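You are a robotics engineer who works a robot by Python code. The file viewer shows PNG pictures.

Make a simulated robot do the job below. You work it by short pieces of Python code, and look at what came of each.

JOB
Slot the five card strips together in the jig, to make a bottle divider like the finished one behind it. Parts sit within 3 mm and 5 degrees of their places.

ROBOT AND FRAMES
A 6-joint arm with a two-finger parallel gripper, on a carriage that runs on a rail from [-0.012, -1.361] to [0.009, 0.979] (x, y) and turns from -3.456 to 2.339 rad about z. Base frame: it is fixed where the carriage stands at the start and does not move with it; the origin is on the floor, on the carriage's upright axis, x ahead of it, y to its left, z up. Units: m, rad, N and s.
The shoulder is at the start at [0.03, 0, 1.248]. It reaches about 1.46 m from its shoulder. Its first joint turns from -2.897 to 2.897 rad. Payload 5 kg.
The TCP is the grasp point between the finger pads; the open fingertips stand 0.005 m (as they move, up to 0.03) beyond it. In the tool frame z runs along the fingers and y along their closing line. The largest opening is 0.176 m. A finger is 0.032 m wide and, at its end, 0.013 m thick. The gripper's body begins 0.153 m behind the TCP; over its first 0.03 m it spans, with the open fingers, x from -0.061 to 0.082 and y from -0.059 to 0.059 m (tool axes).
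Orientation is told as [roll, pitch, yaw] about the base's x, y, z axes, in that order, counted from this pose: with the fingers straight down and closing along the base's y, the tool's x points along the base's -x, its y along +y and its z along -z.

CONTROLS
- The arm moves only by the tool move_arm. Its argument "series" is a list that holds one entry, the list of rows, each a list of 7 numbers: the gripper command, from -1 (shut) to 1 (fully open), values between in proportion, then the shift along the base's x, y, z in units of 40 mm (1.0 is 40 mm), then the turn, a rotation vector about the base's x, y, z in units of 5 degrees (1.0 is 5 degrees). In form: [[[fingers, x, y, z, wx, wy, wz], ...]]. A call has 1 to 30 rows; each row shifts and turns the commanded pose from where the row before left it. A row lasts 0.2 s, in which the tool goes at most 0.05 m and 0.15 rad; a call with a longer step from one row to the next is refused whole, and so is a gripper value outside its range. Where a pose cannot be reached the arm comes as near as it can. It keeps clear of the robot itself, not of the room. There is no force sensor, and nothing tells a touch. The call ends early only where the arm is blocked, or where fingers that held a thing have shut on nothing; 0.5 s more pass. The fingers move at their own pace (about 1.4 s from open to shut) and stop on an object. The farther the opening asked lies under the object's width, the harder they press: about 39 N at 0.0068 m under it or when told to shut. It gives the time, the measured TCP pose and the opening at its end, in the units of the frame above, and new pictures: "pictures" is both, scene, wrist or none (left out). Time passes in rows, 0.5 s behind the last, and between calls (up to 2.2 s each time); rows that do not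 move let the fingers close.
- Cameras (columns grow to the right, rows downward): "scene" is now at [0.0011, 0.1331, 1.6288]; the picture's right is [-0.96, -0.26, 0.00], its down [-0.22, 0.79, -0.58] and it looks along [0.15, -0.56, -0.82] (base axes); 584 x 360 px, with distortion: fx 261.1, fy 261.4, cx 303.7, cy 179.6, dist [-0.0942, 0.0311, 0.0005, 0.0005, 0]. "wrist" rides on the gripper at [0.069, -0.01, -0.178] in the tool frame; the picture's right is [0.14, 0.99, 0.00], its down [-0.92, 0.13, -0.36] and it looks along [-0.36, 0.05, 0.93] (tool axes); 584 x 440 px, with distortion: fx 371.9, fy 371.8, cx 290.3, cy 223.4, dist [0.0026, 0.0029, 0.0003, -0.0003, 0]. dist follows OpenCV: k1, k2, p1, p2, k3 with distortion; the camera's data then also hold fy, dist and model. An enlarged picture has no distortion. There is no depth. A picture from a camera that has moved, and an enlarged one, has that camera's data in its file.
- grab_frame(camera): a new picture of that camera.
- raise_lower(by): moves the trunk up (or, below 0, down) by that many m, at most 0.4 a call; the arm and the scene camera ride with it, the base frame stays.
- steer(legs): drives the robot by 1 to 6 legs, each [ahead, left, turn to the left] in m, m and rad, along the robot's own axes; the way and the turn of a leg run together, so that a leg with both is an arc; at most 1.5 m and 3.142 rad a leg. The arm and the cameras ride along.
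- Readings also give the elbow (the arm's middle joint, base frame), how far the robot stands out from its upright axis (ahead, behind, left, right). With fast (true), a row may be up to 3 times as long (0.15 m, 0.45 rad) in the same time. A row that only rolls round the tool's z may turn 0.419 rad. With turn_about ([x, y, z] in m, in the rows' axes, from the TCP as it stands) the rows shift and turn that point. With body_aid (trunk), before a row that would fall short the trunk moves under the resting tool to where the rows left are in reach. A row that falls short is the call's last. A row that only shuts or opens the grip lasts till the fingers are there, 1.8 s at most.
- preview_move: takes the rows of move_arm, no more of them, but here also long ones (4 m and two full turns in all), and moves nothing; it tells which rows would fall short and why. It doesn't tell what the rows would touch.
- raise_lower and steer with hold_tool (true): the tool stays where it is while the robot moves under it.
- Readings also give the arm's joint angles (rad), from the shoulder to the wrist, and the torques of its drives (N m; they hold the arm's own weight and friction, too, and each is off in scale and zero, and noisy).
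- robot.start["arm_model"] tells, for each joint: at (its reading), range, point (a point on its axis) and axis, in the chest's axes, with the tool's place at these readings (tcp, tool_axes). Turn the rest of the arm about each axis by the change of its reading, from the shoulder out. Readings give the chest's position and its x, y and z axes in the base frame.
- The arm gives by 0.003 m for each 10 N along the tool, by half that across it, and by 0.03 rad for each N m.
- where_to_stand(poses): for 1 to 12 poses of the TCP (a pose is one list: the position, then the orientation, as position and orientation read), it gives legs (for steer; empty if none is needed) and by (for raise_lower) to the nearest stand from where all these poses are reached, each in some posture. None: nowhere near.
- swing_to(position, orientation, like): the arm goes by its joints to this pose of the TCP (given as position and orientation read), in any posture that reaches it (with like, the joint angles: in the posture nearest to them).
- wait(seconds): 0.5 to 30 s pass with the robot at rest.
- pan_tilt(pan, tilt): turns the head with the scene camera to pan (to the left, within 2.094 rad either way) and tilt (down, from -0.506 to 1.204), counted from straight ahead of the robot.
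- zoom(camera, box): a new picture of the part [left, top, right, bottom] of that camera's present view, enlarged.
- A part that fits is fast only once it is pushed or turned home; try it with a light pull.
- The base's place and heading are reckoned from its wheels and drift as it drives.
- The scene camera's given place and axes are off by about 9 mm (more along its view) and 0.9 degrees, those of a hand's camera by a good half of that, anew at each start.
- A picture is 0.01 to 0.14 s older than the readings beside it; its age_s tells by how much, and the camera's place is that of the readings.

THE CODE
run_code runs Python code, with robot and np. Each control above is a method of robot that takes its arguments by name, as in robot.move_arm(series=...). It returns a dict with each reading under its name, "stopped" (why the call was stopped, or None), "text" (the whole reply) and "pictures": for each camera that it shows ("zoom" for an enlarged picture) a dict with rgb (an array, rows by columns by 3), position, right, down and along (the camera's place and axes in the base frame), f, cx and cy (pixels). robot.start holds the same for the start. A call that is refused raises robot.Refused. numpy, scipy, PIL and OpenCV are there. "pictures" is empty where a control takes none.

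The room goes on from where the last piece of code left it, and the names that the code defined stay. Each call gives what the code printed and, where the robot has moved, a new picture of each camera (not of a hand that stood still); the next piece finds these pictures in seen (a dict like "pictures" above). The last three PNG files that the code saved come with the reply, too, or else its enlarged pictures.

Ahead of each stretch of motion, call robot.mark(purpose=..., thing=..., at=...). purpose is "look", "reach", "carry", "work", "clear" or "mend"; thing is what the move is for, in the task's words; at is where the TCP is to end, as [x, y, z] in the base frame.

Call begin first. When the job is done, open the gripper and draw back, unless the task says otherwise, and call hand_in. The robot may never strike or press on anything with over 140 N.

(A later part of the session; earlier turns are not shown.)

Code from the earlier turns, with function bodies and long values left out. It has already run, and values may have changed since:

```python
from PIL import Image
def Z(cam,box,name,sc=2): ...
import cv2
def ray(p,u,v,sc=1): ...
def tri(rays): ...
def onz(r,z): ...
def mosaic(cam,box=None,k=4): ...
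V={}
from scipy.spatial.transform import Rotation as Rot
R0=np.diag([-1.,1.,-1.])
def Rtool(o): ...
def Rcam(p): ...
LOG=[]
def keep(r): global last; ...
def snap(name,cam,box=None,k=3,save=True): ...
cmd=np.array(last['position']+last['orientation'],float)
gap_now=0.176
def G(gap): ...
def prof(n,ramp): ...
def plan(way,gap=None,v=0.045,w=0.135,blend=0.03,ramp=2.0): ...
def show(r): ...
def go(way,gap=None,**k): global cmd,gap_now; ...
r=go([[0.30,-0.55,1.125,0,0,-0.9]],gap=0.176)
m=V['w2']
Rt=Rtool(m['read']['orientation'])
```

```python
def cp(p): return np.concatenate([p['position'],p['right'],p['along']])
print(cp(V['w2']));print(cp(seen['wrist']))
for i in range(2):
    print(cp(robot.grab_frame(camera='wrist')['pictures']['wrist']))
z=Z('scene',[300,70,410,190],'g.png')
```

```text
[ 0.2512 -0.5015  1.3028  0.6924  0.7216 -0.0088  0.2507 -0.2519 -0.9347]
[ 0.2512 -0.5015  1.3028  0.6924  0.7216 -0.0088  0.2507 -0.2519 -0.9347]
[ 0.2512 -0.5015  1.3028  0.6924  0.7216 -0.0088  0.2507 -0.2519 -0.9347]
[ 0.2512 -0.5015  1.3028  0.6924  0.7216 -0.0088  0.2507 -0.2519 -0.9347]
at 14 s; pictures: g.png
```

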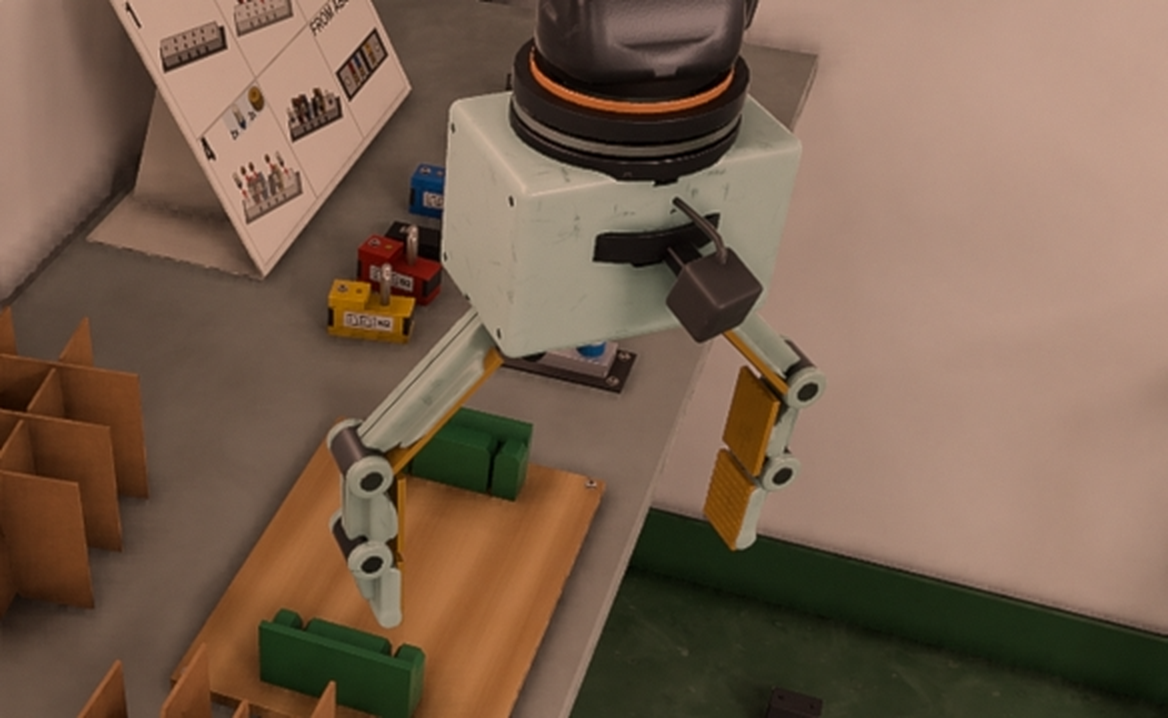

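```python
s1=V['s1'];w2=V['w2']
for n,a,b in [('S1-',(529,418),(1120,609)),('S1+',(391,702),(1709,120)),('L1-',(481,356),(1117,766)),('S2-',(391,375),(1280,791)),('L2-',(349,317),(1273,932)),('S3-',(261,335),(1427,954)),
  ('J1',(625,434),(812,638)),('J2',(747,152),(357,1045)),('J3',(494,90),(671,1281)),('R1',(567,568),(1022,450)),('R2',(454,827),(1415,98))]:
    print(n,tri([ray(s1,*a),ray(w2,*b)]), onz(ray(w2,*b),0.992 if n[0] in 'SL' else 0.879))
```

```text
S1- (array([ 0.3687, -0.5187,  1.0069]), [0.002831289561749887, 0.0028312895617498123]) [ 0.3715 -0.5189  0.992 ]
S1+ (array([ 0.3731, -0.3362,  1.0003]), [0.0028162056100646186, 0.002816205610064687]) [ 0.3734 -0.3317  0.992 ]
L1- (array([ 0.4071, -0.5506,  1.0068]), [0.004154499557131787, 0.004154499557132012]) [ 0.4102 -0.5517  0.992 ]
S2- (array([ 0.4492, -0.5213,  1.0034]), [0.004381362300640835, 0.004381362300641042]) [ 0.4515 -0.5206  0.992 ]
L2- (array([ 0.4885, -0.5532,  1.0034]), [0.004762042424462131, 0.004762042424462174]) [ 0.4916 -0.5529  0.992 ]
S3- (array([ 0.5297, -0.5227,  1.0022]), [0.004627779833057689, 0.004627779833057883]) [ 0.5331 -0.5215  0.992 ]
J1 (array([ 0.3355, -0.6156,  0.9039]), [0.0012392180184420828, 0.001239218018442078]) [ 0.3394 -0.6225  0.879 ]
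J2 (array([ 0.3208, -0.8395,  0.9606]), [0.0016625721331168216, 0.001662572133116864]) [ 0.3353 -0.919   0.879 ]
J3 (array([ 0.5238, -0.9003,  0.9077]), [0.00575408177164605, 0.00575408177164619]) [ 0.5375 -0.9218  0.879 ]
R1 (array([ 0.3386, -0.5118,  0.8967]), [0.0014442244521967109, 0.0014442244521968228]) [ 0.3409 -0.5121  0.879 ]
R2 (array([ 0.343 , -0.342 ,  0.8895]), [0.002093855846060707, 0.0020938558460608155]) [ 0.3431 -0.338   0.879 ]
at 14 s; pictures: none, as the robot has not moved
```

```python
r=go([[0.492,-0.427,1.105,0,0,-1.585],[0.492,-0.427,1.07,0,0,-1.585]],gap=0.020,blend=0.05)
snap('w3','wrist');
m=V['w3'];Rt=Rtool(m['read']['orientation']);print(Rt.T@(m['position']-np.array(m['read']['position'])));print(Rt.T@Rcam(m))
snap('s3','scene',[215,125,335,272],k=6);
```

```text
8 rows
t 16.2 stopped None pos [0.4928, -0.43, 1.0687] ori [-0.01, 0.005, -1.582] gap 0.0204
   cmd [ 0.492 -0.427  1.07   0.     0.    -1.585]  err [ 0.0008 -0.003  -0.0013 -0.01    0.005   0.003 ]
   q [-0.497, 0.518, 0.0, 2.115, -0.005, 0.518, 0.892] tau [6.35, -48.12, -0.49, -10.84, 0.01, 0.3, 0.71] chest [-0.0006, 0.0004, 1.2486]
[ 0.069  -0.0121 -0.178 ]
[[ 0.1391 -0.9232 -0.3584]
 [ 0.9902  0.1295  0.0508]
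 [-0.0006 -0.362   0.9322]]
at 16 s; pictures: scene, wrist, w3.png, s3.png
```

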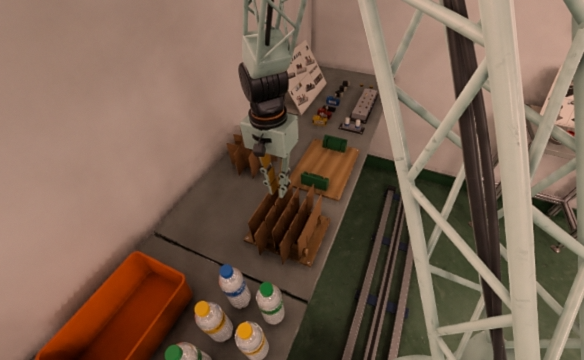

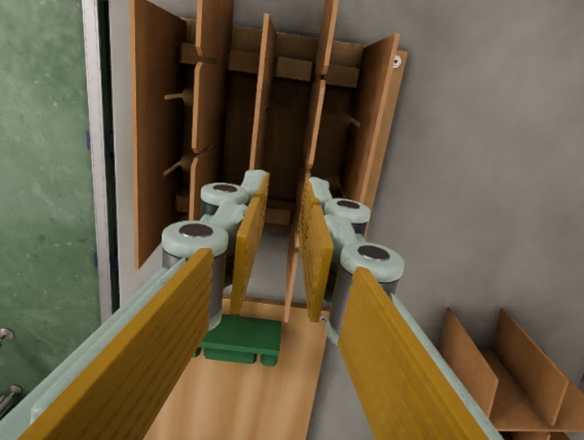

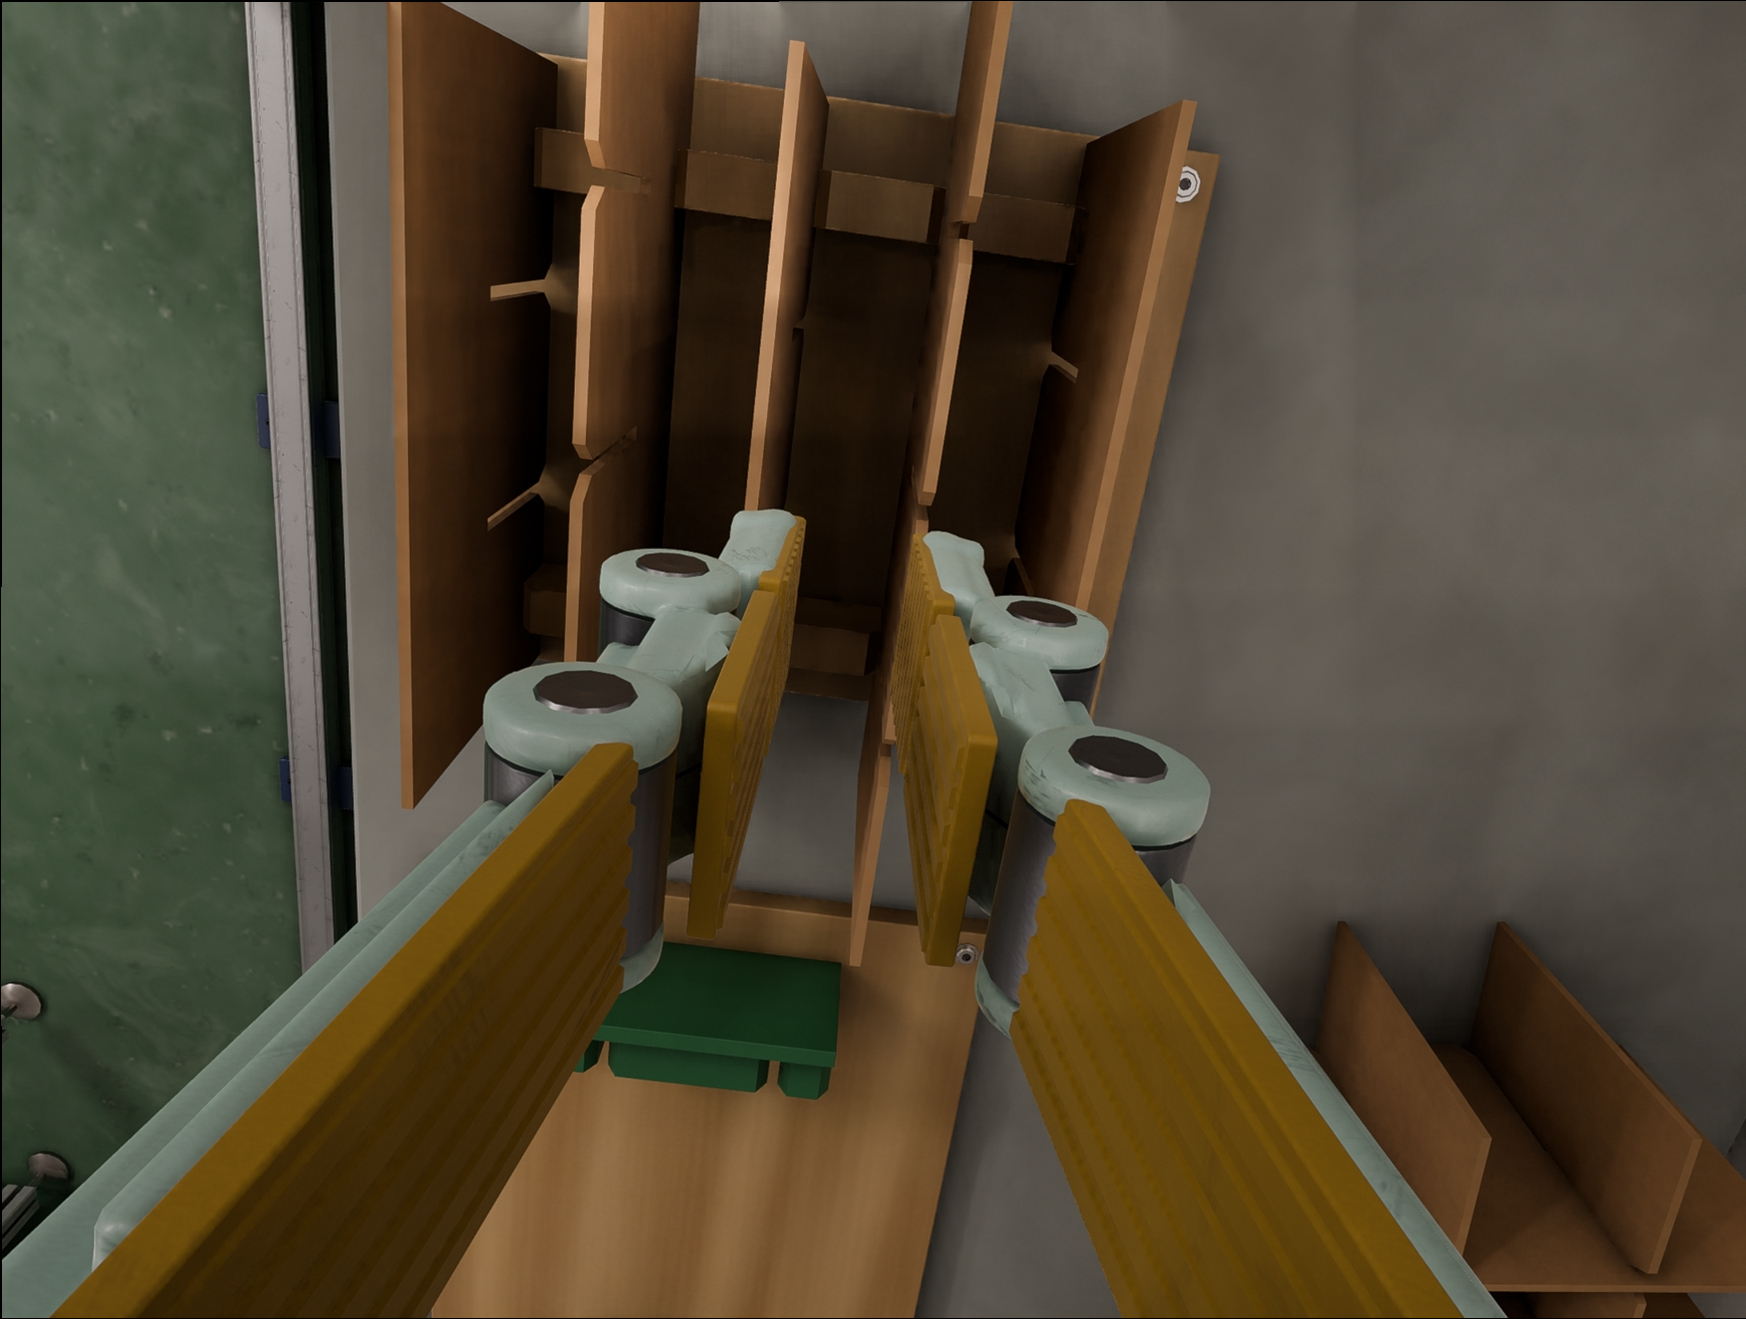

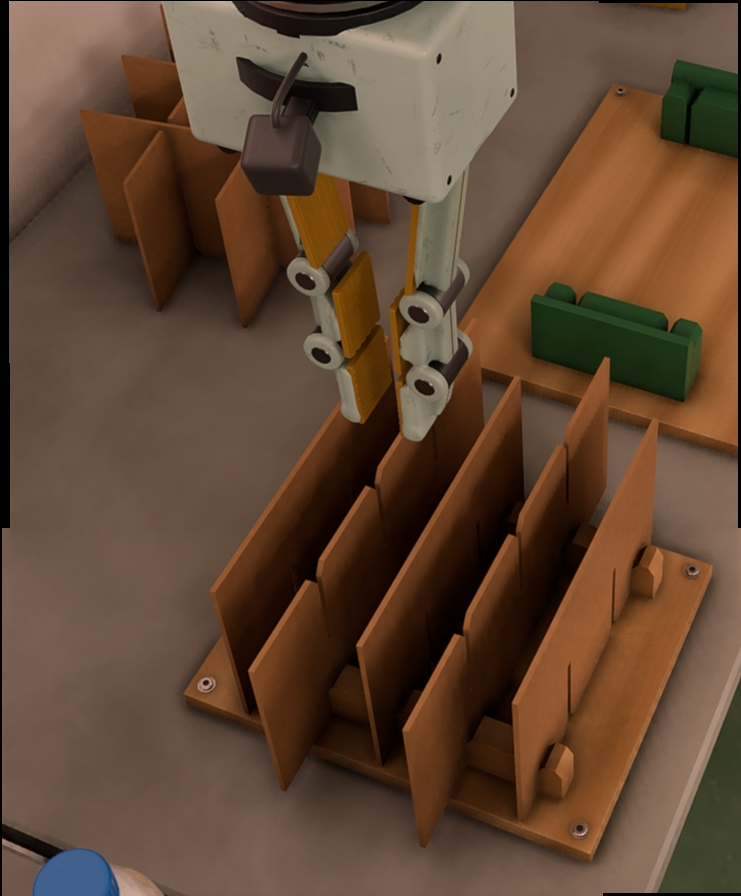

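```python
AM=robot.start['arm_model']
def FK(rd):
    q=np.array(rd['joint angles']);R=np.eye(3);t=np.zeros(3)
    for i in range(7):
        ax=np.array(AM['axis'][i]);
        if np.linalg.norm(ax)<0.5: continue
        ax=ax/np.linalg.norm(ax);p=np.array(AM['point'][i])
        Ri=Rot.from_rotvec(ax*(q[i]-AM['at'][i])).as_matrix();ti=p-Ri@p
        t=R@ti+t;R=R@Ri
    C=np.array(rd['chest axes']).T
    return C@(R@np.array(AM['tcp'])+t)+np.array(rd['chest position']), C@R@np.array(AM['tool_axes']).T
def rpy(Rt): return Rot.from_matrix(Rt@R0.T).as_euler('xyz')
for n in ('w0','w1','w2','w3'):
    m=V[n];p,Rt=FK(m['read'])
    print(n,'FK',p,rpy(Rt),'read-FK',np.array(m['read']['position'])-p,np.array(m['read']['orientation'])-rpy(Rt))
    print('    cam in FK tool',Rt.T@(m['position']-p),Rot.from_matrix(Rt.T@Rcam(m)).as_rotvec())
def crops(name,pts,half=30,sc=5,out='c.png',cols=5,gain=1.0,marks=None):
    im=V[name]['rgb'];tiles=[]
    pad=cv2.copyMakeBorder(im,half,half,half,half,cv2.BORDER_CONSTANT)
    for k,(u,v) in pts.items():
        iu,iv=int(round(u)),int(round(v))
        c=pad[iv:iv+2*half,iu:iu+2*half]
        c=np.clip(cv2.resize(c,None,fx=sc,fy=sc,interpolation=cv2.INTER_CUBIC)*gain,0,255).astype(np.uint8)
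        cv2.drawMarker(c,(int((u-iu+half+0.5)*sc),int((v-iv+half+0.5)*sc)),(0,255,255),cv2.MARKER_CROSS,12,1)
        cv2.putText(c,f'{k} {u:.0f},{v:.0f}',(3,14),0,0.5,(255,255,0),1);tiles.append(c)
    while len(tiles)%cols: tiles.append(np.zeros_like(tiles[0]))
    Image.fromarray(np.vstack([np.hstack(tiles[i:i+cols]) for i in range(0,len(tiles),cols)])).save(out)
def crop(name,box,out,sc=3,gamma=1.0):
    c=V[name]['rgb'][box[1]:box[3],box[0]:box[2]]
    c=cv2.resize(c,None,fx=sc,fy=sc,interpolation=cv2.INTER_CUBIC)
    Image.fromarray((255*(c/255.)**gamma).astype(np.uint8)).save(out)
crop('w2',[390,1030,690,1319],'a.png',4,0.6);crop('w2',[790,715,1090,1005],'b.png',4,0.6)
```

```text
w0 FK [ 0.0058 -0.654   1.1348] [ 0.0003 -0.      0.    ] read-FK [ 0.0011 -0.0012  0.0004] [-0.0003  0.     -0.001 ]
    cam in FK tool [ 0.0697 -0.008  -0.1785] [-0.3046 -0.2668  1.4141]
w1 FK [ 0.0105 -0.6544  1.1358] [-0.0007 -0.003   0.0035] read-FK [ 0.0009  0.0008 -0.0001] [ 0.0027 -0.     -0.0005]
    cam in FK tool [ 0.0693 -0.0095 -0.1775] [-0.3068 -0.2632  1.4158]
w2 FK [ 0.2995 -0.549   1.1237] [-0.0094  0.0067 -0.9027] read-FK [ 0.0006 -0.0012  0.0001] [-0.0026 -0.0007  0.0007]
    cam in FK tool [ 0.0684 -0.0101 -0.1786] [-0.3048 -0.266   1.4152]
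w3 FK [ 0.4905 -0.4291  1.0688] [-0.0087  0.0039 -1.5832] read-FK [ 0.0023 -0.0009 -0.0001] [-0.0013  0.0011  0.0012]
    cam in FK tool [ 0.0679 -0.0096 -0.178 ] [-0.3033 -0.2642  1.4125]
at 16 s; pictures: a.png, b.png
```

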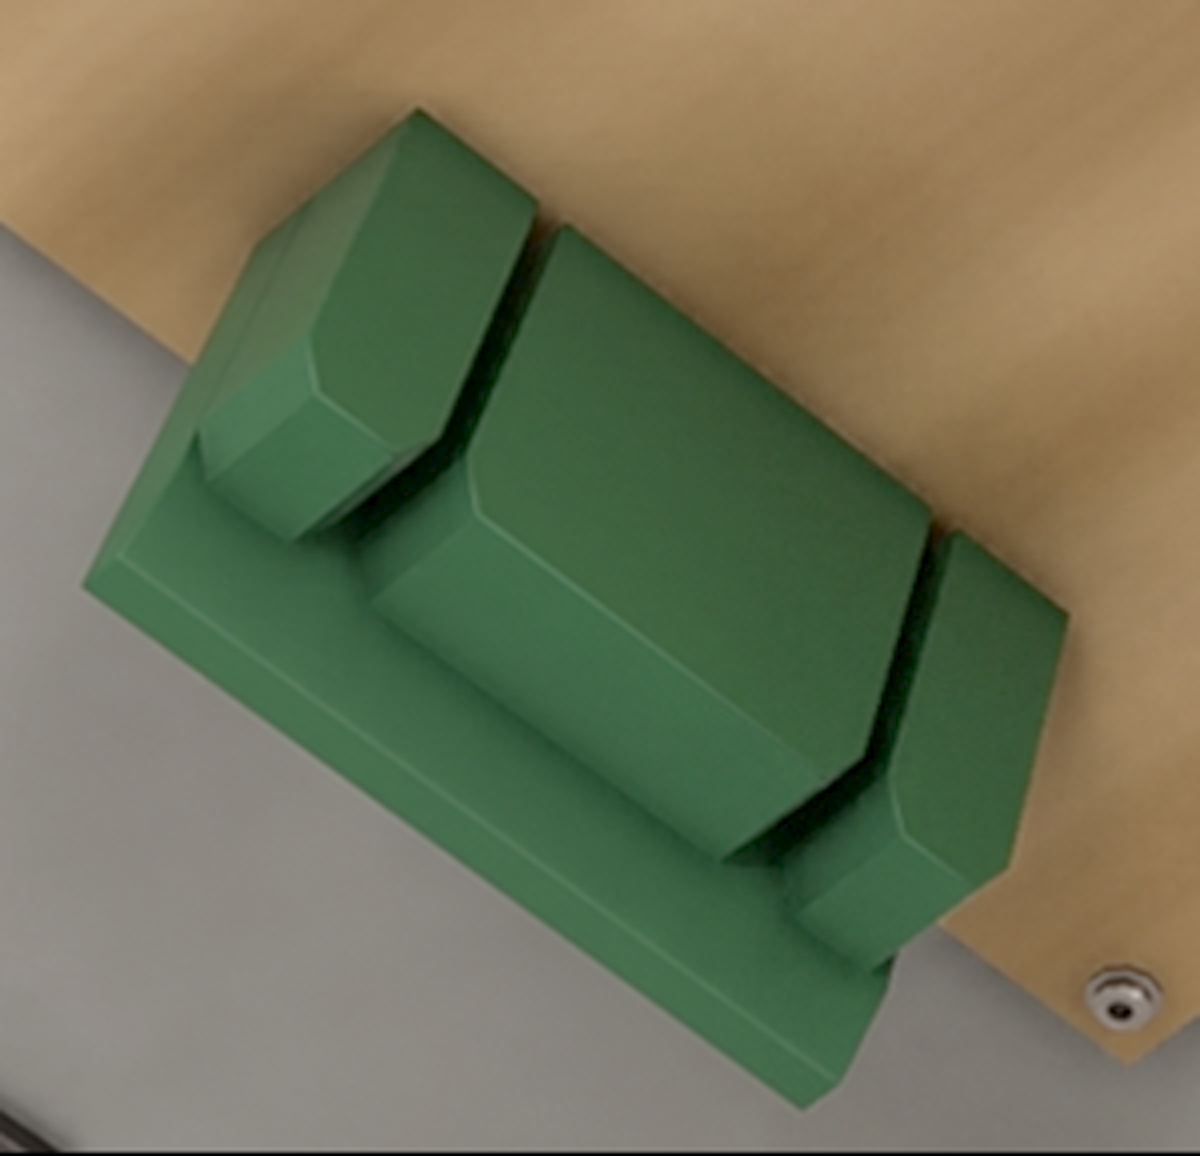

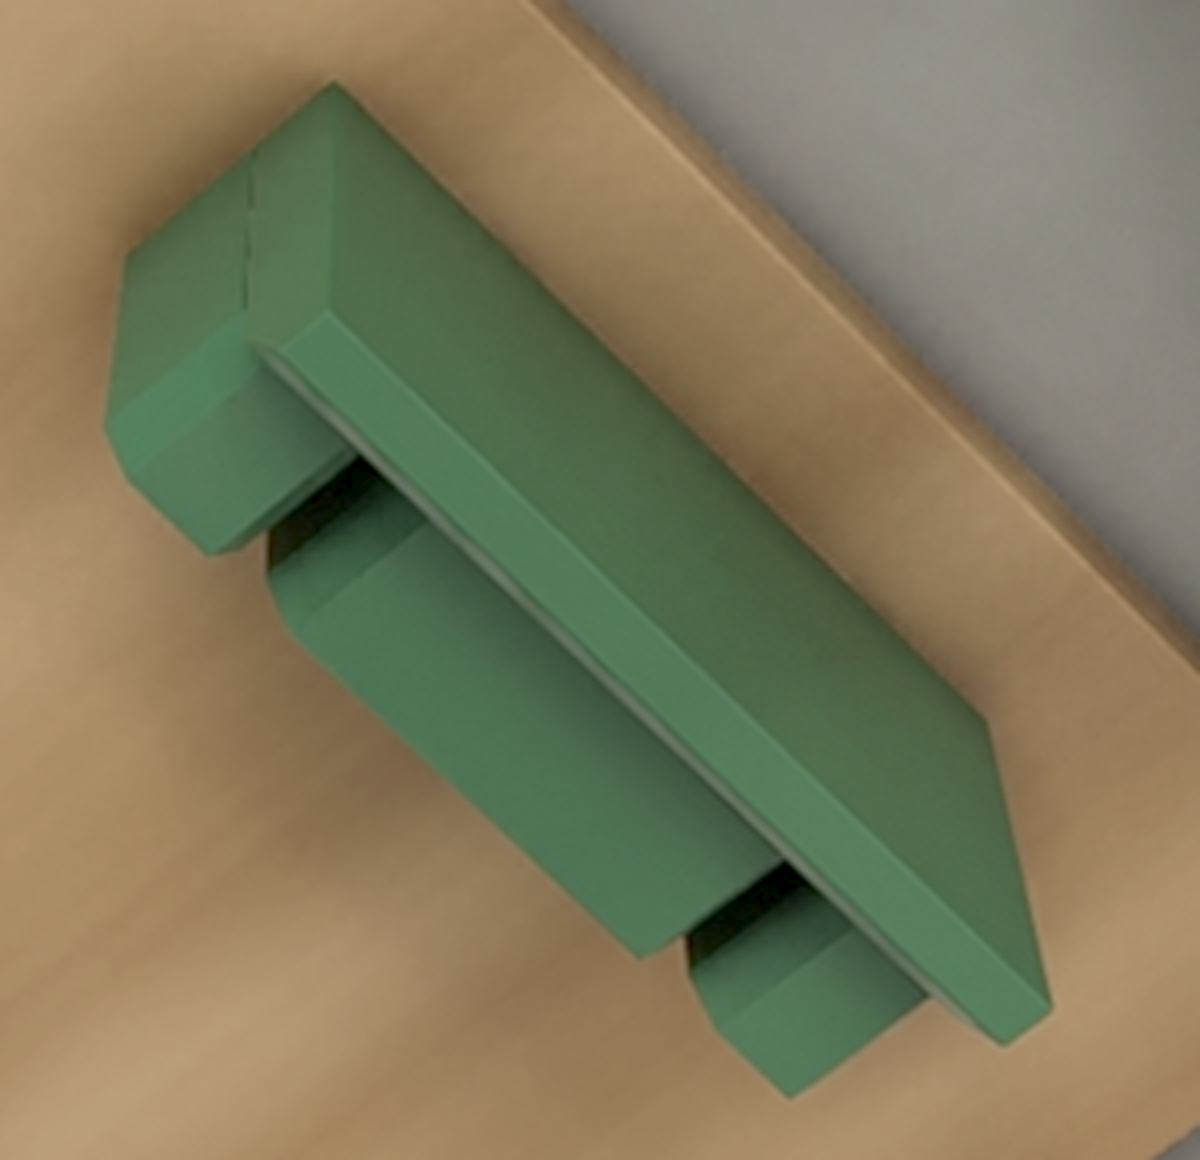

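```python
src=r'''
from scipy.optimize import least_squares
PR={};PV={}
def par(n,m,s,init=None):
    m=np.atleast_1d(np.array(m,float));PR[n]=(m,np.ones(len(m))*np.array(s,float));PV[n]=m.copy() if init is None else np.array(init,float)
def prism(poly,lo,hi,axes):
    poly=np.array(poly,float);n=len(poly);X=np.zeros((2*n,3))
    X[:n,axes[0]]=X[n:,axes[0]]=poly[:,0];X[:n,axes[1]]=X[n:,axes[1]]=poly[:,1];X[:n,axes[2]]=lo;X[n:,axes[2]]=hi
    return X
def Rz(a): c,s=np.cos(a),np.sin(a);return np.array([[c,-s,0],[s,c,0],[0,0,1.]])
def Rv(v): return cv2.Rodrigues(np.array(v,float))[0]
def Re(o): return Rz(o[2])@Rv([0,o[1],0])@Rv([o[0],0,0])
def box(x0,x1,y0,y1,z0,z1): return prism([(x0,y0),(x1,y0),(x1,y1),(x0,y1)],z0,z1,(0,1,2))
def strip_local(P,long):
    H,T,Ll,Ls,w,cw,ch,dl,ds=P['strip'];p=P['pitch'][0]
    if long:
        poly=[(Ll/2,-H),(-Ll/2,-H),(-Ll/2,0)]
        for c in(-p,0,p): poly+=[(c-w/2-cw,0),(c-w/2,-ch),(c-w/2,-dl),(c+w/2,-dl),(c+w/2,-ch),(c+w/2+cw,0)]
        poly+=[(Ll/2,0)]
    else:
        poly=[(Ls/2,0),(-Ls/2,0),(-Ls/2,-H)]
        for c in(-p/2,p/2): poly+=[(c-w/2-cw,-H),(c-w/2,-H+ch),(c-w/2,-H+ds),(c+w/2,-H+ds),(c+w/2,-H+ch),(c+w/2+cw,-H)]
        poly+=[(Ls/2,-H)]
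    return prism(poly,-T/2,T/2,(0,2,1))
def toolpose(P,k): t=P['T'+k];return t[:3],Re(t[3:])      # 'level' hand frame: x=-tool x, y=tool y, z up
def strippose(P,key,k):
    q=P[key]
    if '_h' in key:
        p,R=toolpose(P,k);return p+R@q[:3],R@Re(q[3:])
    return np.array([q[0],q[1],P['zb'][0]+P['strip'][0]+q[2]]),Re(q[3:])
def jigT(P,X): j=P['jig'];return np.asarray(X)@Rz(j[2]).T+[j[0],j[1],P['zb'][0]]
def rackT(P,X): j=P['rack'];return np.asarray(X)@Rz(j[2]).T+[j[0],j[1],P['zb'][0]]
def static(P):
    M={};bx,by,gw,gi,gm,go_,gt,hp,hc,hb,sw,cw,ch=P['jd'];p=P['pitch'][0];tb=P['tb'][0]
    M['jb']=jigT(P,box(-bx,bx,-by,by,-tb,0))
    def blk(a,b,hb,cw,ch): return [(a,0),(b,0),(b,hb-ch),(b-cw,hb),(a+cw,hb),(a,hb-ch)]
    for s in(-1,1):
        M[f'jp{s}']=jigT(P,prism([(s*gm,0),(s*go_,0),(s*go_,hp),(s*gt,hp),(s*gm,hc)],-gw,gw,(1,2,0)))
        for i,(a,b) in enumerate([(-gw,-p/2-sw/2),(-p/2+sw/2,p/2-sw/2),(p/2+sw/2,gw)]):
            M[f'jk{s}{i}']=jigT(P,prism(blk(a,b,hb,cw,ch),s*gi,s*gm,(0,2,1)))
    rx,ry=P['rd'];M['rb']=rackT(P,box(-rx,rx,-ry,ry,-tb,0))
    for s in(-1,1): M[f'~rc{s}']=rackT(P,box(-0.103,0.103,s*0.069-0.011,s*0.069+0.011,-0.001,0.034))
    ins,hs=P['screw'];pts={}
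    for n,(a,b) in {'1':(-1,1),'2':(-1,-1),'3':(1,-1),'4':(1,1)}.items():
        pts['J'+n]=jigT(P,[a*(bx-ins),b*(by-ins),hs]);pts['R'+n]=rackT(P,[a*(rx-ins),b*(ry-ins),hs])
    return M,pts,{True:strip_local(P,True),False:strip_local(P,False)}
def model(P,v,st=None):
    M,pts,SL=st or static(P);M=dict(M);pts=dict(pts)
    for n,key in v['state'].items():
        p,R=strippose(P,key,v['k']);M[n]=SL[n[0]=='L']@R.T+p
        L=P['strip'][2 if n[0]=='L' else 3]
        pts[n+'-']=p+R[:,0]*L/2;pts[n+'+']=p-R[:,0]*L/2
    return M,pts
CAM_T=np.array([0.069,-0.0097,-0.178]);CAM_R=Rv([-0.3049,-0.2650,1.4144])
def handeye(P): return CAM_T+P['X'][:3],Rv(P['X'][3:])@CAM_R
def campose(P,v):
    if v['cam']=='wrist':
        p,R=toolpose(P,v['k']);R=R@R0;t,C=handeye(P);return p+R@t,R@C
    d=P['C'+v['name']]
    if v['name']=='s0': return v['position']+d[:3],Rv(d[3:])@Rcam(v)
    d=d+P['S'];return V['s1']['position']+d[:3],Rv(d[3:])@Rcam(V['s1'])
def proj(P,v,X,cp=None):
    o,R=cp or campose(P,v);Y=(np.asarray(X)-o)@R
    return Y[...,:2]/Y[...,2:]*v['f']+[v['cx'],v['cy']]
def fused(v):
    rd=v['read'];p,Rt=FK(rd);a=np.concatenate([p,rpy(Rt)]);b=np.array(rd['position']+rd['orientation'])
    Rt=Rcam(v)@CAM_R.T;c=np.concatenate([v['position']-Rt@CAM_T,rpy(Rt)])
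    return (a+b+c)/3
def inpoly(q,poly):
    x,y=q[:,0],q[:,1];ins=np.zeros(len(q),bool)
    for (x0,y0),(x1,y1) in zip(poly,np.roll(poly,-1,0)):
        if y0!=y1: ins^=((y0>y)!=(y1>y))&(x<(x1-x0)*(y-y0)/(y1-y0)+x0)
    return ins
def hidden(o,X,M,eps=0.0006):
    D=X-o;L=np.linalg.norm(D,axis=1);D=D/L[:,None];hid=np.zeros(len(X),bool)
    for W in M.values():
        n=len(W)//2
        for f in [list(range(n)),list(range(n,2*n))]+[[i,(i+1)%n,(i+1)%n+n,i+n] for i in range(n)]:
            F=W[f];e1=F[1]-F[0];N=np.cross(e1,F[2]-F[1]);N/=np.linalg.norm(N);e1=e1/np.linalg.norm(e1);B=np.array([e1,np.cross(N,e1)]).T
            t=((F[0]-o)@N)/(D@N+1e-12);c=np.where((t>0)&(t<L-eps)&~hid)[0]
            if len(c): hid[c]|=inpoly((o+D[c]*t[c,None])@B,F@B)
    return hid
def samples(v,step=7):
    M,_=model(PV,v);cp=campose(PV,v);S=[];off=0;allv=np.vstack(list(M.values()));names=[]
    for nme,W in M.items():
        n=len(W)//2
        if nme[0]!='~':
            U=proj(PV,v,W,cp);dep=(W-cp[0])@cp[1][:,2]
            for a,b in [(i,(i+1)%n) for i in range(n)]+[(i+n,(i+1)%n+n) for i in range(n)]+[(i,i+n) for i in range(n)]:
                l=np.linalg.norm(U[a]-U[b])
                if l<5 or min(dep[a],dep[b])<0.02: continue
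                m=int(min(30,max(2,l//step)))
                for t in (np.arange(m)+1)/(m+1): S.append((a+off,b+off,t));names.append(nme)
        off+=len(W)
    S=np.array(S);a=S[:,0].astype(int);b=S[:,1].astype(int);t=S[:,2:];names=np.array(names)
    X=allv[a]*(1-t)+allv[b]*t;U=proj(PV,v,X,cp);d=proj(PV,v,allv[b],cp)-proj(PV,v,allv[a],cp);d/=np.linalg.norm(d,axis=1)[:,None]
    h,w=v['rgb'].shape[:2];ok=(U[:,0]>18)&(U[:,0]<w-18)&(U[:,1]>8)&(U[:,1]<h-8)
    O=dict(M)
    if v['cam']=='scene':
        p,R=toolpose(PV,v['k']);g=v['read']['finger_gap']/2
        O['f1']=box(-.02,.02,-g-.016,g+.016,-.033,0.0)@R.T+p;O['f2']=box(-.026,.026,-g-.045,g+.045,0,.16)@R.T+p;O['bd']=box(-.095,.07,-.07,.07,.145,.45)@R.T+p
    for poly in v.get('mask',[]): ok&=~inpoly(U,np.array(poly,float))
    i=np.where(ok)[0];i=i[~hidden(cp[0],X[i],O)]
    return dict(a=a[i],b=b[i],t=t[i],U=U[i],d=d[i],n=np.c_[-d[i,1],d[i,0]],part=names[i])
def gimg(v):
    if 'g' not in v: v['g']=cv2.GaussianBlur(np.sqrt(v['rgb'].astype(np.float32)+4)*16,(0,0),0.7)
    return v['g']
def profile(v,S,w):
    s=np.arange(-w-1,w+1.01,0.5);acc=0
    for tt in(-1.5,0,1.5):
        Q=(S['U']+tt*S['d'])[:,None,:]+s[None,:,None]*S['n'][:,None,:]
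        acc=acc+cv2.remap(gimg(v),Q[...,0].astype(np.float32),Q[...,1].astype(np.float32),cv2.INTER_LINEAR,borderMode=cv2.BORDER_REPLICATE)/3
    return s[1:-1],np.linalg.norm(acc[:,2:]-acc[:,:-2],axis=2)
def match(v,w,thr=2.5,coarse=0):
    S=samples(v)
    if coarse:
        s,g=profile(v,S,int(coarse*1.5)+1);g=np.sqrt(g);held=[n for n,k in v['state'].items() if '_h' in k]
        for sel in (np.isin(S['part'],held),~np.isin(S['part'],held)):
            i=np.where(sel)[0]
            if not len(i): continue
            best=max(((g[i,np.clip(np.round((S['n'][i]@[dx,dy]-s[0])*2).astype(int),0,len(s)-1)].sum(),dx,dy) for dx in range(-coarse,coarse+1) for dy in range(-coarse,coarse+1)))
            S['U'][i]+=best[1:]
    s,g=profile(v,S,w)
    pk=(g[:,1:-1]>=g[:,:-2])&(g[:,1:-1]>g[:,2:])&(g[:,1:-1]>thr)
    sc=np.where(pk,np.sqrt(g[:,1:-1])*np.exp(-0.5*(s[1:-1]/(0.6*w))**2),0);j=sc.argmax(1)+1;ok=sc.max(1)>0;i=np.arange(len(j))
    den=g[i,j-1]-2*g[i,j]+g[i,j+1];o=s[j]+0.25*(g[i,j-1]-g[i,j+1])/np.where(den==0,1,den)
    S['obs']=S['U']+o[:,None]*S['n'];v['E']={k:x[ok] for k,x in S.items()}
def vres(P,v,st):
    M,pts=model(P,v,st);cp=campose(P,v);out=[np.zeros(0)]
    if v.get('E') is not None:
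        E=v['E'];allv=np.vstack(list(M.values()));X=allv[E['a']]*(1-E['t'])+allv[E['b']]*E['t']
        r=((proj(P,v,X,cp)-E['obs'])*E['n']).sum(1);v['r']=r
        c=ROB[0];out.append(np.sign(r)*c*np.sqrt(np.log1p((r/c)**2))/1.2)
    for n,(u,w,sg) in v.get('pts',{}).items(): out.append((proj(P,v,pts[n],cp)-[u,w])/sg)
    return np.concatenate(out)
ROB=[1.0];EXTRA=[]
STAT=('jig','rack','zb','jd','rd','pitch','tb','screw','strip')
def dep(n,v): return n in STAT or n=='T'+v['k'] or n=='C'+v['name'] or n in v['state'].values() or n==('X' if v['cam']=='wrist' else 'S')
def solve(views,free,nfev=15):
    vs=[V[n] for n in views];idx=np.cumsum([0]+[len(PV[n]) for n in free]);sg=np.concatenate([PR[n][1] for n in free]);mu=np.concatenate([PR[n][0] for n in free])
    def unp(x):
        P=dict(PV)
        for i,n in enumerate(free): P[n]=x[idx[i]:idx[i+1]]
        return P
    def ex(P): return np.concatenate([np.zeros(0)]+[e(P) for e in EXTRA])
    def f(x):
        P=unp(x);st=static(P);return np.concatenate([vres(P,v,st) for v in vs]+[ex(P),(x-mu)/sg])
    def jac(x):
        P=unp(x);st=static(P);r0=[vres(P,v,st) for v in vs];e0=ex(P);J=[]
        for i,n in enumerate(free):
            for j in range(idx[i],idx[i+1]):
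                y=x.copy();y[j]+=1e-7;Q=unp(y);s2=static(Q) if n in STAT else st
                J.append(np.concatenate([(vres(Q,v,s2)-r)/1e-7 if dep(n,v) else r*0 for v,r in zip(vs,r0)]+[(ex(Q)-e0)/1e-7]))
        return np.vstack([np.array(J).T,np.diag(1/sg)])
    s=least_squares(f,np.concatenate([PV[n] for n in free]),jac,x_scale='jac',max_nfev=nfev)
    PV.update({k:np.array(x) for k,x in unp(s.x).items()});f(s.x)
    sd=np.sqrt(np.diag(np.linalg.inv(s.jac.T@s.jac)))
    return {n:sd[idx[i]:idx[i+1]] for i,n in enumerate(free)}
def overlay(name,out,box=None,sc=1,gamma=0.75):
    v=V[name];S=samples(v,3);im=(255*(v['rgb']/255.)**gamma).astype(np.uint8)
    if box is None: box=[0,0,im.shape[1],im.shape[0]]
    im=cv2.resize(im[box[1]:box[3],box[0]:box[2]],None,fx=sc,fy=sc,interpolation=cv2.INTER_CUBIC)
    for u in S['U']:
        q=((u-box[:2]+0.5)*sc-0.5)*16;cv2.circle(im,(int(q[0]),int(q[1])),18,(0,255,255),-1,cv2.LINE_AA,4)
    Image.fromarray(im).save(out)
'''
open('fit.py','w').write(src);exec(src)
par('zb',0.877,0.02);par('pitch',0.063,0.003);par('tb',0.012,0.002);par('screw',[0.01,0.003],0.002)
par('strip',[0.115,0.0033,0.253,0.19,0.0045,0.006,0.008,0.058,0.058],[0.005,0.001,0.005,0.005,0.002,0.002,0.003,0.005,0.005])
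par('jig',[0.438,-0.772,-0.014],[0.02,0.02,0.03]);par('rack',[0.451,-0.427,-0.014],[0.02,0.02,0.03]);par('rd',[0.12,0.097],0.01)
par('jd',[0.111,0.159,0.053,0.111,0.127,0.137,0.132,0.056,0.043,0.044,0.005,0.005,0.008],0.004)
par('X',[0]*6,[0.004]*3+[0.007]*3);par('S',[0]*6,[0.015]*3+[0.02]*3)
STATE={}
for i,n in enumerate(['S1','L1','S2','L2','S3']):
    par(n+'_r',[0.372+0.0405*i,-0.426,0,0,0,-1.585],[0.02,0.02,0.0001,0.03,0.001,0.03]);STATE[n]=n+'_r'
MASK_OPEN=[[(0,505),(130,515),(230,470),(340,475),(348,675),(190,785),(0,935)],[(1360,615),(1450,630),(1560,705),(1720,745),(1760,880),(1760,1330),(1670,1330),(1640,1190),(1435,950),(1300,795)]]
MASK_20=[[(725,500),(815,505),(800,690),(725,950),(675,950),(640,1000),(440,1330),(-10,1330),(-10,1250),(90,1190),(475,795),(475,670),(590,640),(590,545),(715,540)],[(905,525),(990,530),(1000,585),(1115,605),(1110,720),(1220,760),(1200,880),(1530,1330),(1110,1330),(1000,1040),(965,985),(920,975),(885,740)]]
def reg(name,k,mask=None,pts=None,loose=False):
    v=V[name];v.update(name=name,k=k,state=dict(STATE),mask=mask or [],pts=pts or {},E=None);v.setdefault('read',V['w0']['read'])
    if v['cam']=='wrist': par('T'+k,fused(v),[0.02,0.005,0.0005,0.0012,0.0012,0.03] if loose else [0.0006,0.0006,0.0005,0.0012,0.0012,0.0012])
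    else: par('C'+name,[0]*6,[0.015]*3+[0.03]*3 if loose else [0.0003]*3+[0.0006]*3)
reg('w0','0',MASK_OPEN,{'J2':(198.5,1025,1),'J1':(819,1097.5,1),'R2':(1040,1122.5,1),'R1':(1378,1162.5,1)},True)
reg('w1','1',MASK_OPEN)
reg('w2','2',MASK_OPEN,{'J1':(812,639,1),'J2':(357,1046,1),'J3':(669.5,1282,1),'J4':(1126.5,951,1),'R2':(1022.5,451,1),'R1':(1415.5,98,1),'S1-':(1120,609,2),'S1+':(1709,120,2),'L1-':(1117,766,2),'S2-':(1280,791,2),'L2-':(1273,932,2),'S3-':(1427,954,2)})
reg('w3','3',MASK_20,{'J4':(966,957,1),'R4':(1185.5,184,1),'S1-':(408,807,2),'S2+':(797,41,2),'S3+':(1189,101,2),'L2-':(856,965,2)})
reg('s0','0',[[(815,0),(900,0),(900,820),(730,820)]],{'J1':(712.5,435,1),'J3':(604,145,1),'R2':(654,548,1),'R1':(547.5,757,1),'R4':(213,677,1),'S1-':(586,399,2),'S1+':(452,627,2),'L1-':(546,352,2),'L1+':(355,655,2),'S2-':(463,375,2),'S2+':(315,596,2),'L2-':(424,329,2),'L2+':(217,624,2),'S3-':(342,350,2),'S3+':(182,567,2)},True)
reg('s1','1',None,{'J1':(625,434,1),'J2':(747,152,1),'J3':(494,90,1),'R2':(567,568,1),'R1':(454,827,1),'R4':(81,682,1),'S1-':(529,418,2),'S1+':(391,702,2),'L1-':(481,356,2),'L1+':(281,728,2),'S2-':(391,375,2),'S2+':(235,645,2),'L2-':(349,317,2),'L2+':(127,669,2),'S3-':(261,335,2),'S3+':(89,588,2)})
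reg('s3','3')
sd=solve(['w0','w2','w3','s0','s1'],list(PV),30)
for n in PV: print(n,PV[n],sd[n])
overlay('w2','a.png');overlay('s1','b.png',sc=1.5)
```

```text
zb [0.8671] [0.0049]
pitch [0.063] [0.003]
tb [0.012] [0.002]
screw [0.0088 0.0024] [0.0016 0.0019]
strip [0.1184 0.0033 0.2566 0.1916 0.0045 0.006  0.008  0.058  0.058 ] [0.002  0.001  0.0017 0.0012 0.002  0.002  0.003  0.005  0.005 ]
jig [ 0.4519 -0.7833 -0.0102] [0.0014 0.0017 0.0047]
rack [ 0.465  -0.428  -0.0095] [0.0019 0.0021 0.0047]
rd [0.1222 0.0979] [0.0017 0.0016]
jd [0.1126 0.1618 0.053  0.111  0.127  0.137  0.132  0.056  0.043  0.044
 0.005  0.005  0.008 ] [0.0016 0.0017 0.004  0.004  0.004  0.004  0.004  0.004  0.004  0.004
 0.004  0.004  0.004 ]
X [-0.0061  0.0033 -0.0007  0.0003 -0.0039 -0.0011] [0.0024 0.0021 0.0037 0.0024 0.0021 0.0045]
S [-0.0065  0.0082 -0.0035  0.0034 -0.0091  0.0113] [0.0046 0.0047 0.0048 0.0026 0.0031 0.0046]
S1_r [ 0.3821 -0.4271  0.      0.     -0.     -1.5767] [0.0021 0.0022 0.0001 0.03   0.001  0.0055]
L1_r [ 0.4231 -0.4278  0.      0.      0.     -1.5816] [0.002  0.0022 0.0001 0.03   0.001  0.0058]
S2_r [ 0.4645 -0.428  -0.     -0.      0.0001 -1.5782] [0.0019 0.0021 0.0001 0.03   0.001  0.0059]
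L2_r [ 0.5064 -0.4287 -0.      0.      0.     -1.5788] [0.0019 0.0021 0.0001 0.03   0.001  0.0059]
S3_r [ 0.5476 -0.4287  0.      0.      0.     -1.5762] [0.0019 0.0021 0.0001 0.03   0.001  0.0061]
T0 [ 0.0071 -0.6534  1.135  -0.0002 -0.0001 -0.0039] [0.0024 0.0022 0.0004 0.0011 0.0011 0.0026]
T1 [ 0.0107 -0.6539  1.1356  0.001  -0.0029  0.003 ] [0.0006 0.0006 0.0005 0.0012 0.0012 0.0012]
T2 [ 0.2998 -0.5495  1.1242 -0.0107  0.0063 -0.9022] [0.0006 0.0006 0.0004 0.0011 0.0011 0.0011]
T3 [ 0.4911 -0.4299  1.0687 -0.0093  0.0043 -1.5827] [0.0006 0.0006 0.0004 0.0012 0.0011 0.0011]
Cs0 [-0.0016  0.0066 -0.0002  0.0039 -0.0117  0.0097] [0.0058 0.0057 0.005  0.0024 0.0031 0.0046]
Cs1 [-0.  0. -0.  0. -0.  0.] [0.0003 0.0003 0.0003 0.0006 0.0006 0.0006]
Cs3 [0. 0. 0. 0. 0. 0.] [0.0003 0.0003 0.0003 0.0006 0.0006 0.0006]
at 16 s; pictures: a.png, b.png
```

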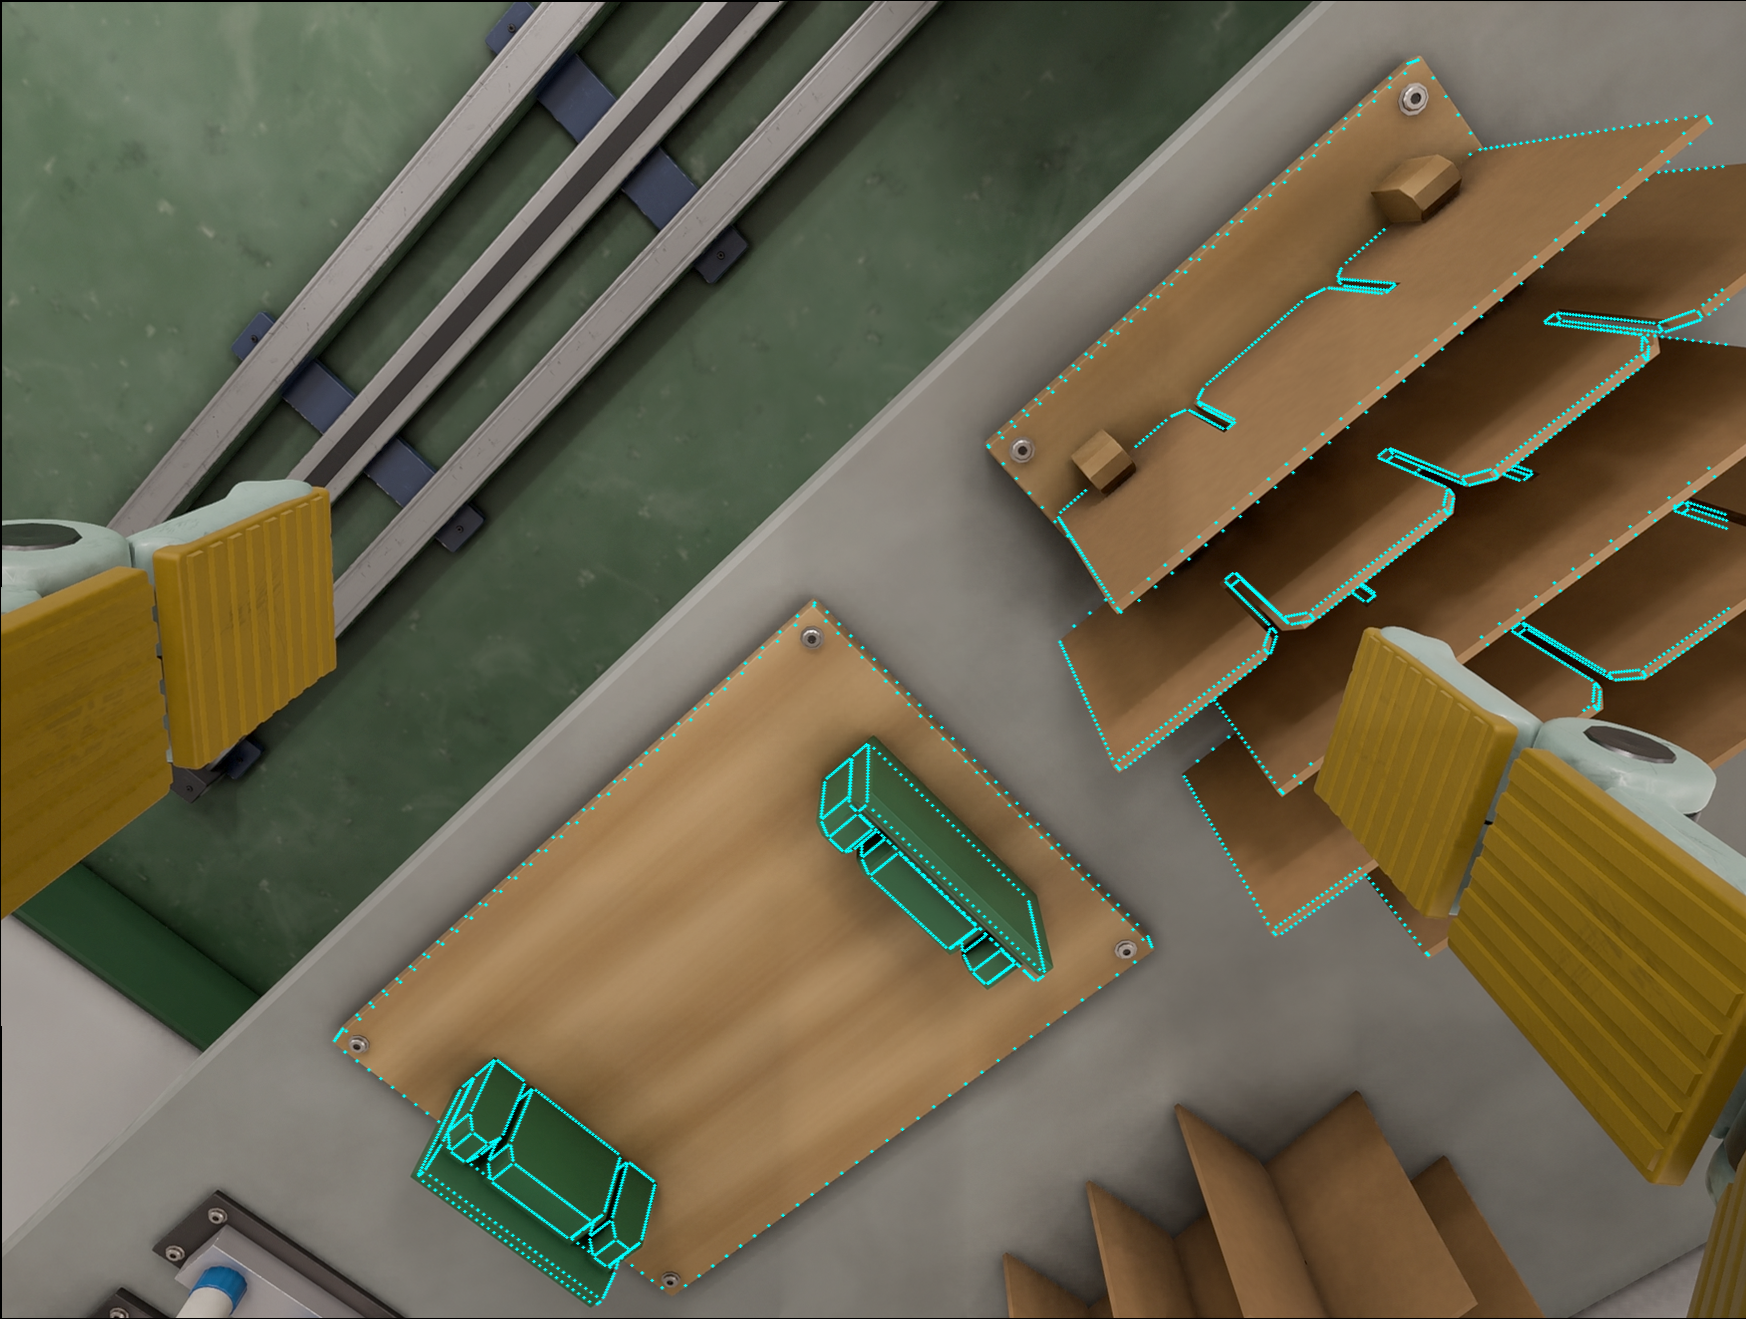

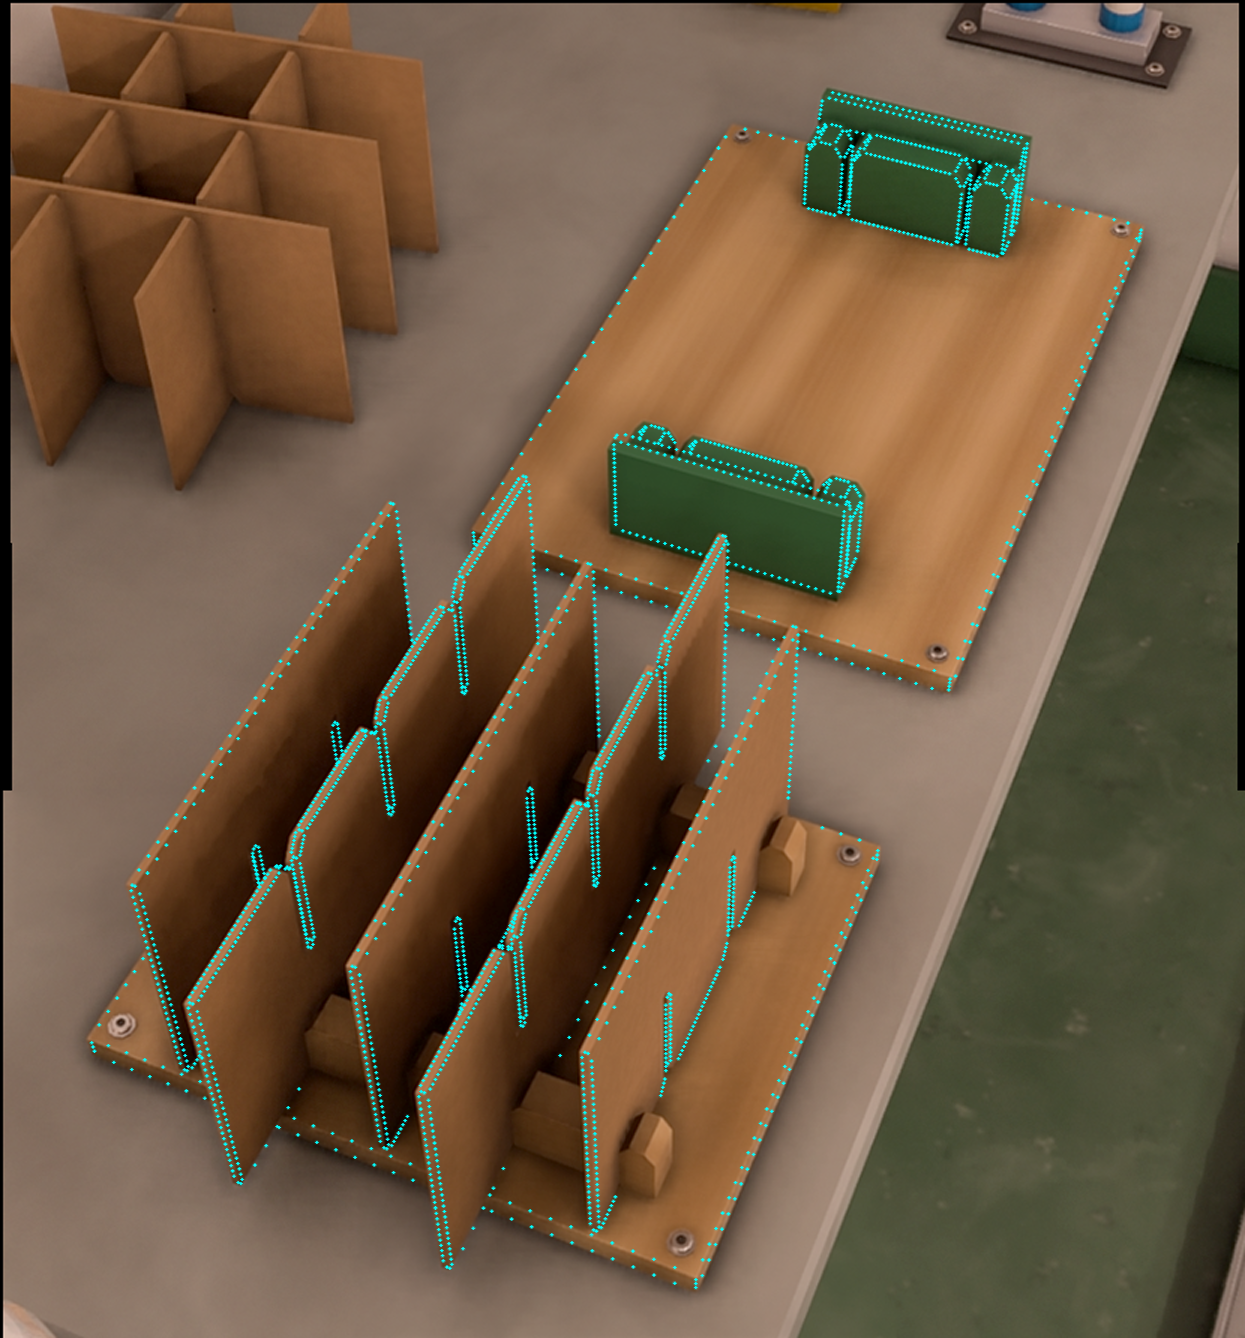

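```python
crops('w3',{'dl':(672,564),'dr':(1042,612),'pl':(585,690),'pr':(1118,757),'tl':(804,518),'tr':(914,534)},half=64,sc=4,out='a.png',cols=3,gain=1.3)
crops('s3',{'pr':(305,277),'dr':(321,351),'pl':(420,310),'dl':(425,384),'tr':(362,421),'tl':(403,435)},half=24,sc=9,out='b.png',cols=3,gain=1.3)
crops('w2',{'dl':(36,535),'dr':(1630,742),'tl':(329,488),'tr':(1365,628),'tl2':(336,668),'tr2':(1314,792)},half=64,sc=4,out='c.png',cols=3,gain=1.3)
```

```text
at 16 s; pictures: a.png, b.png, c.png
```

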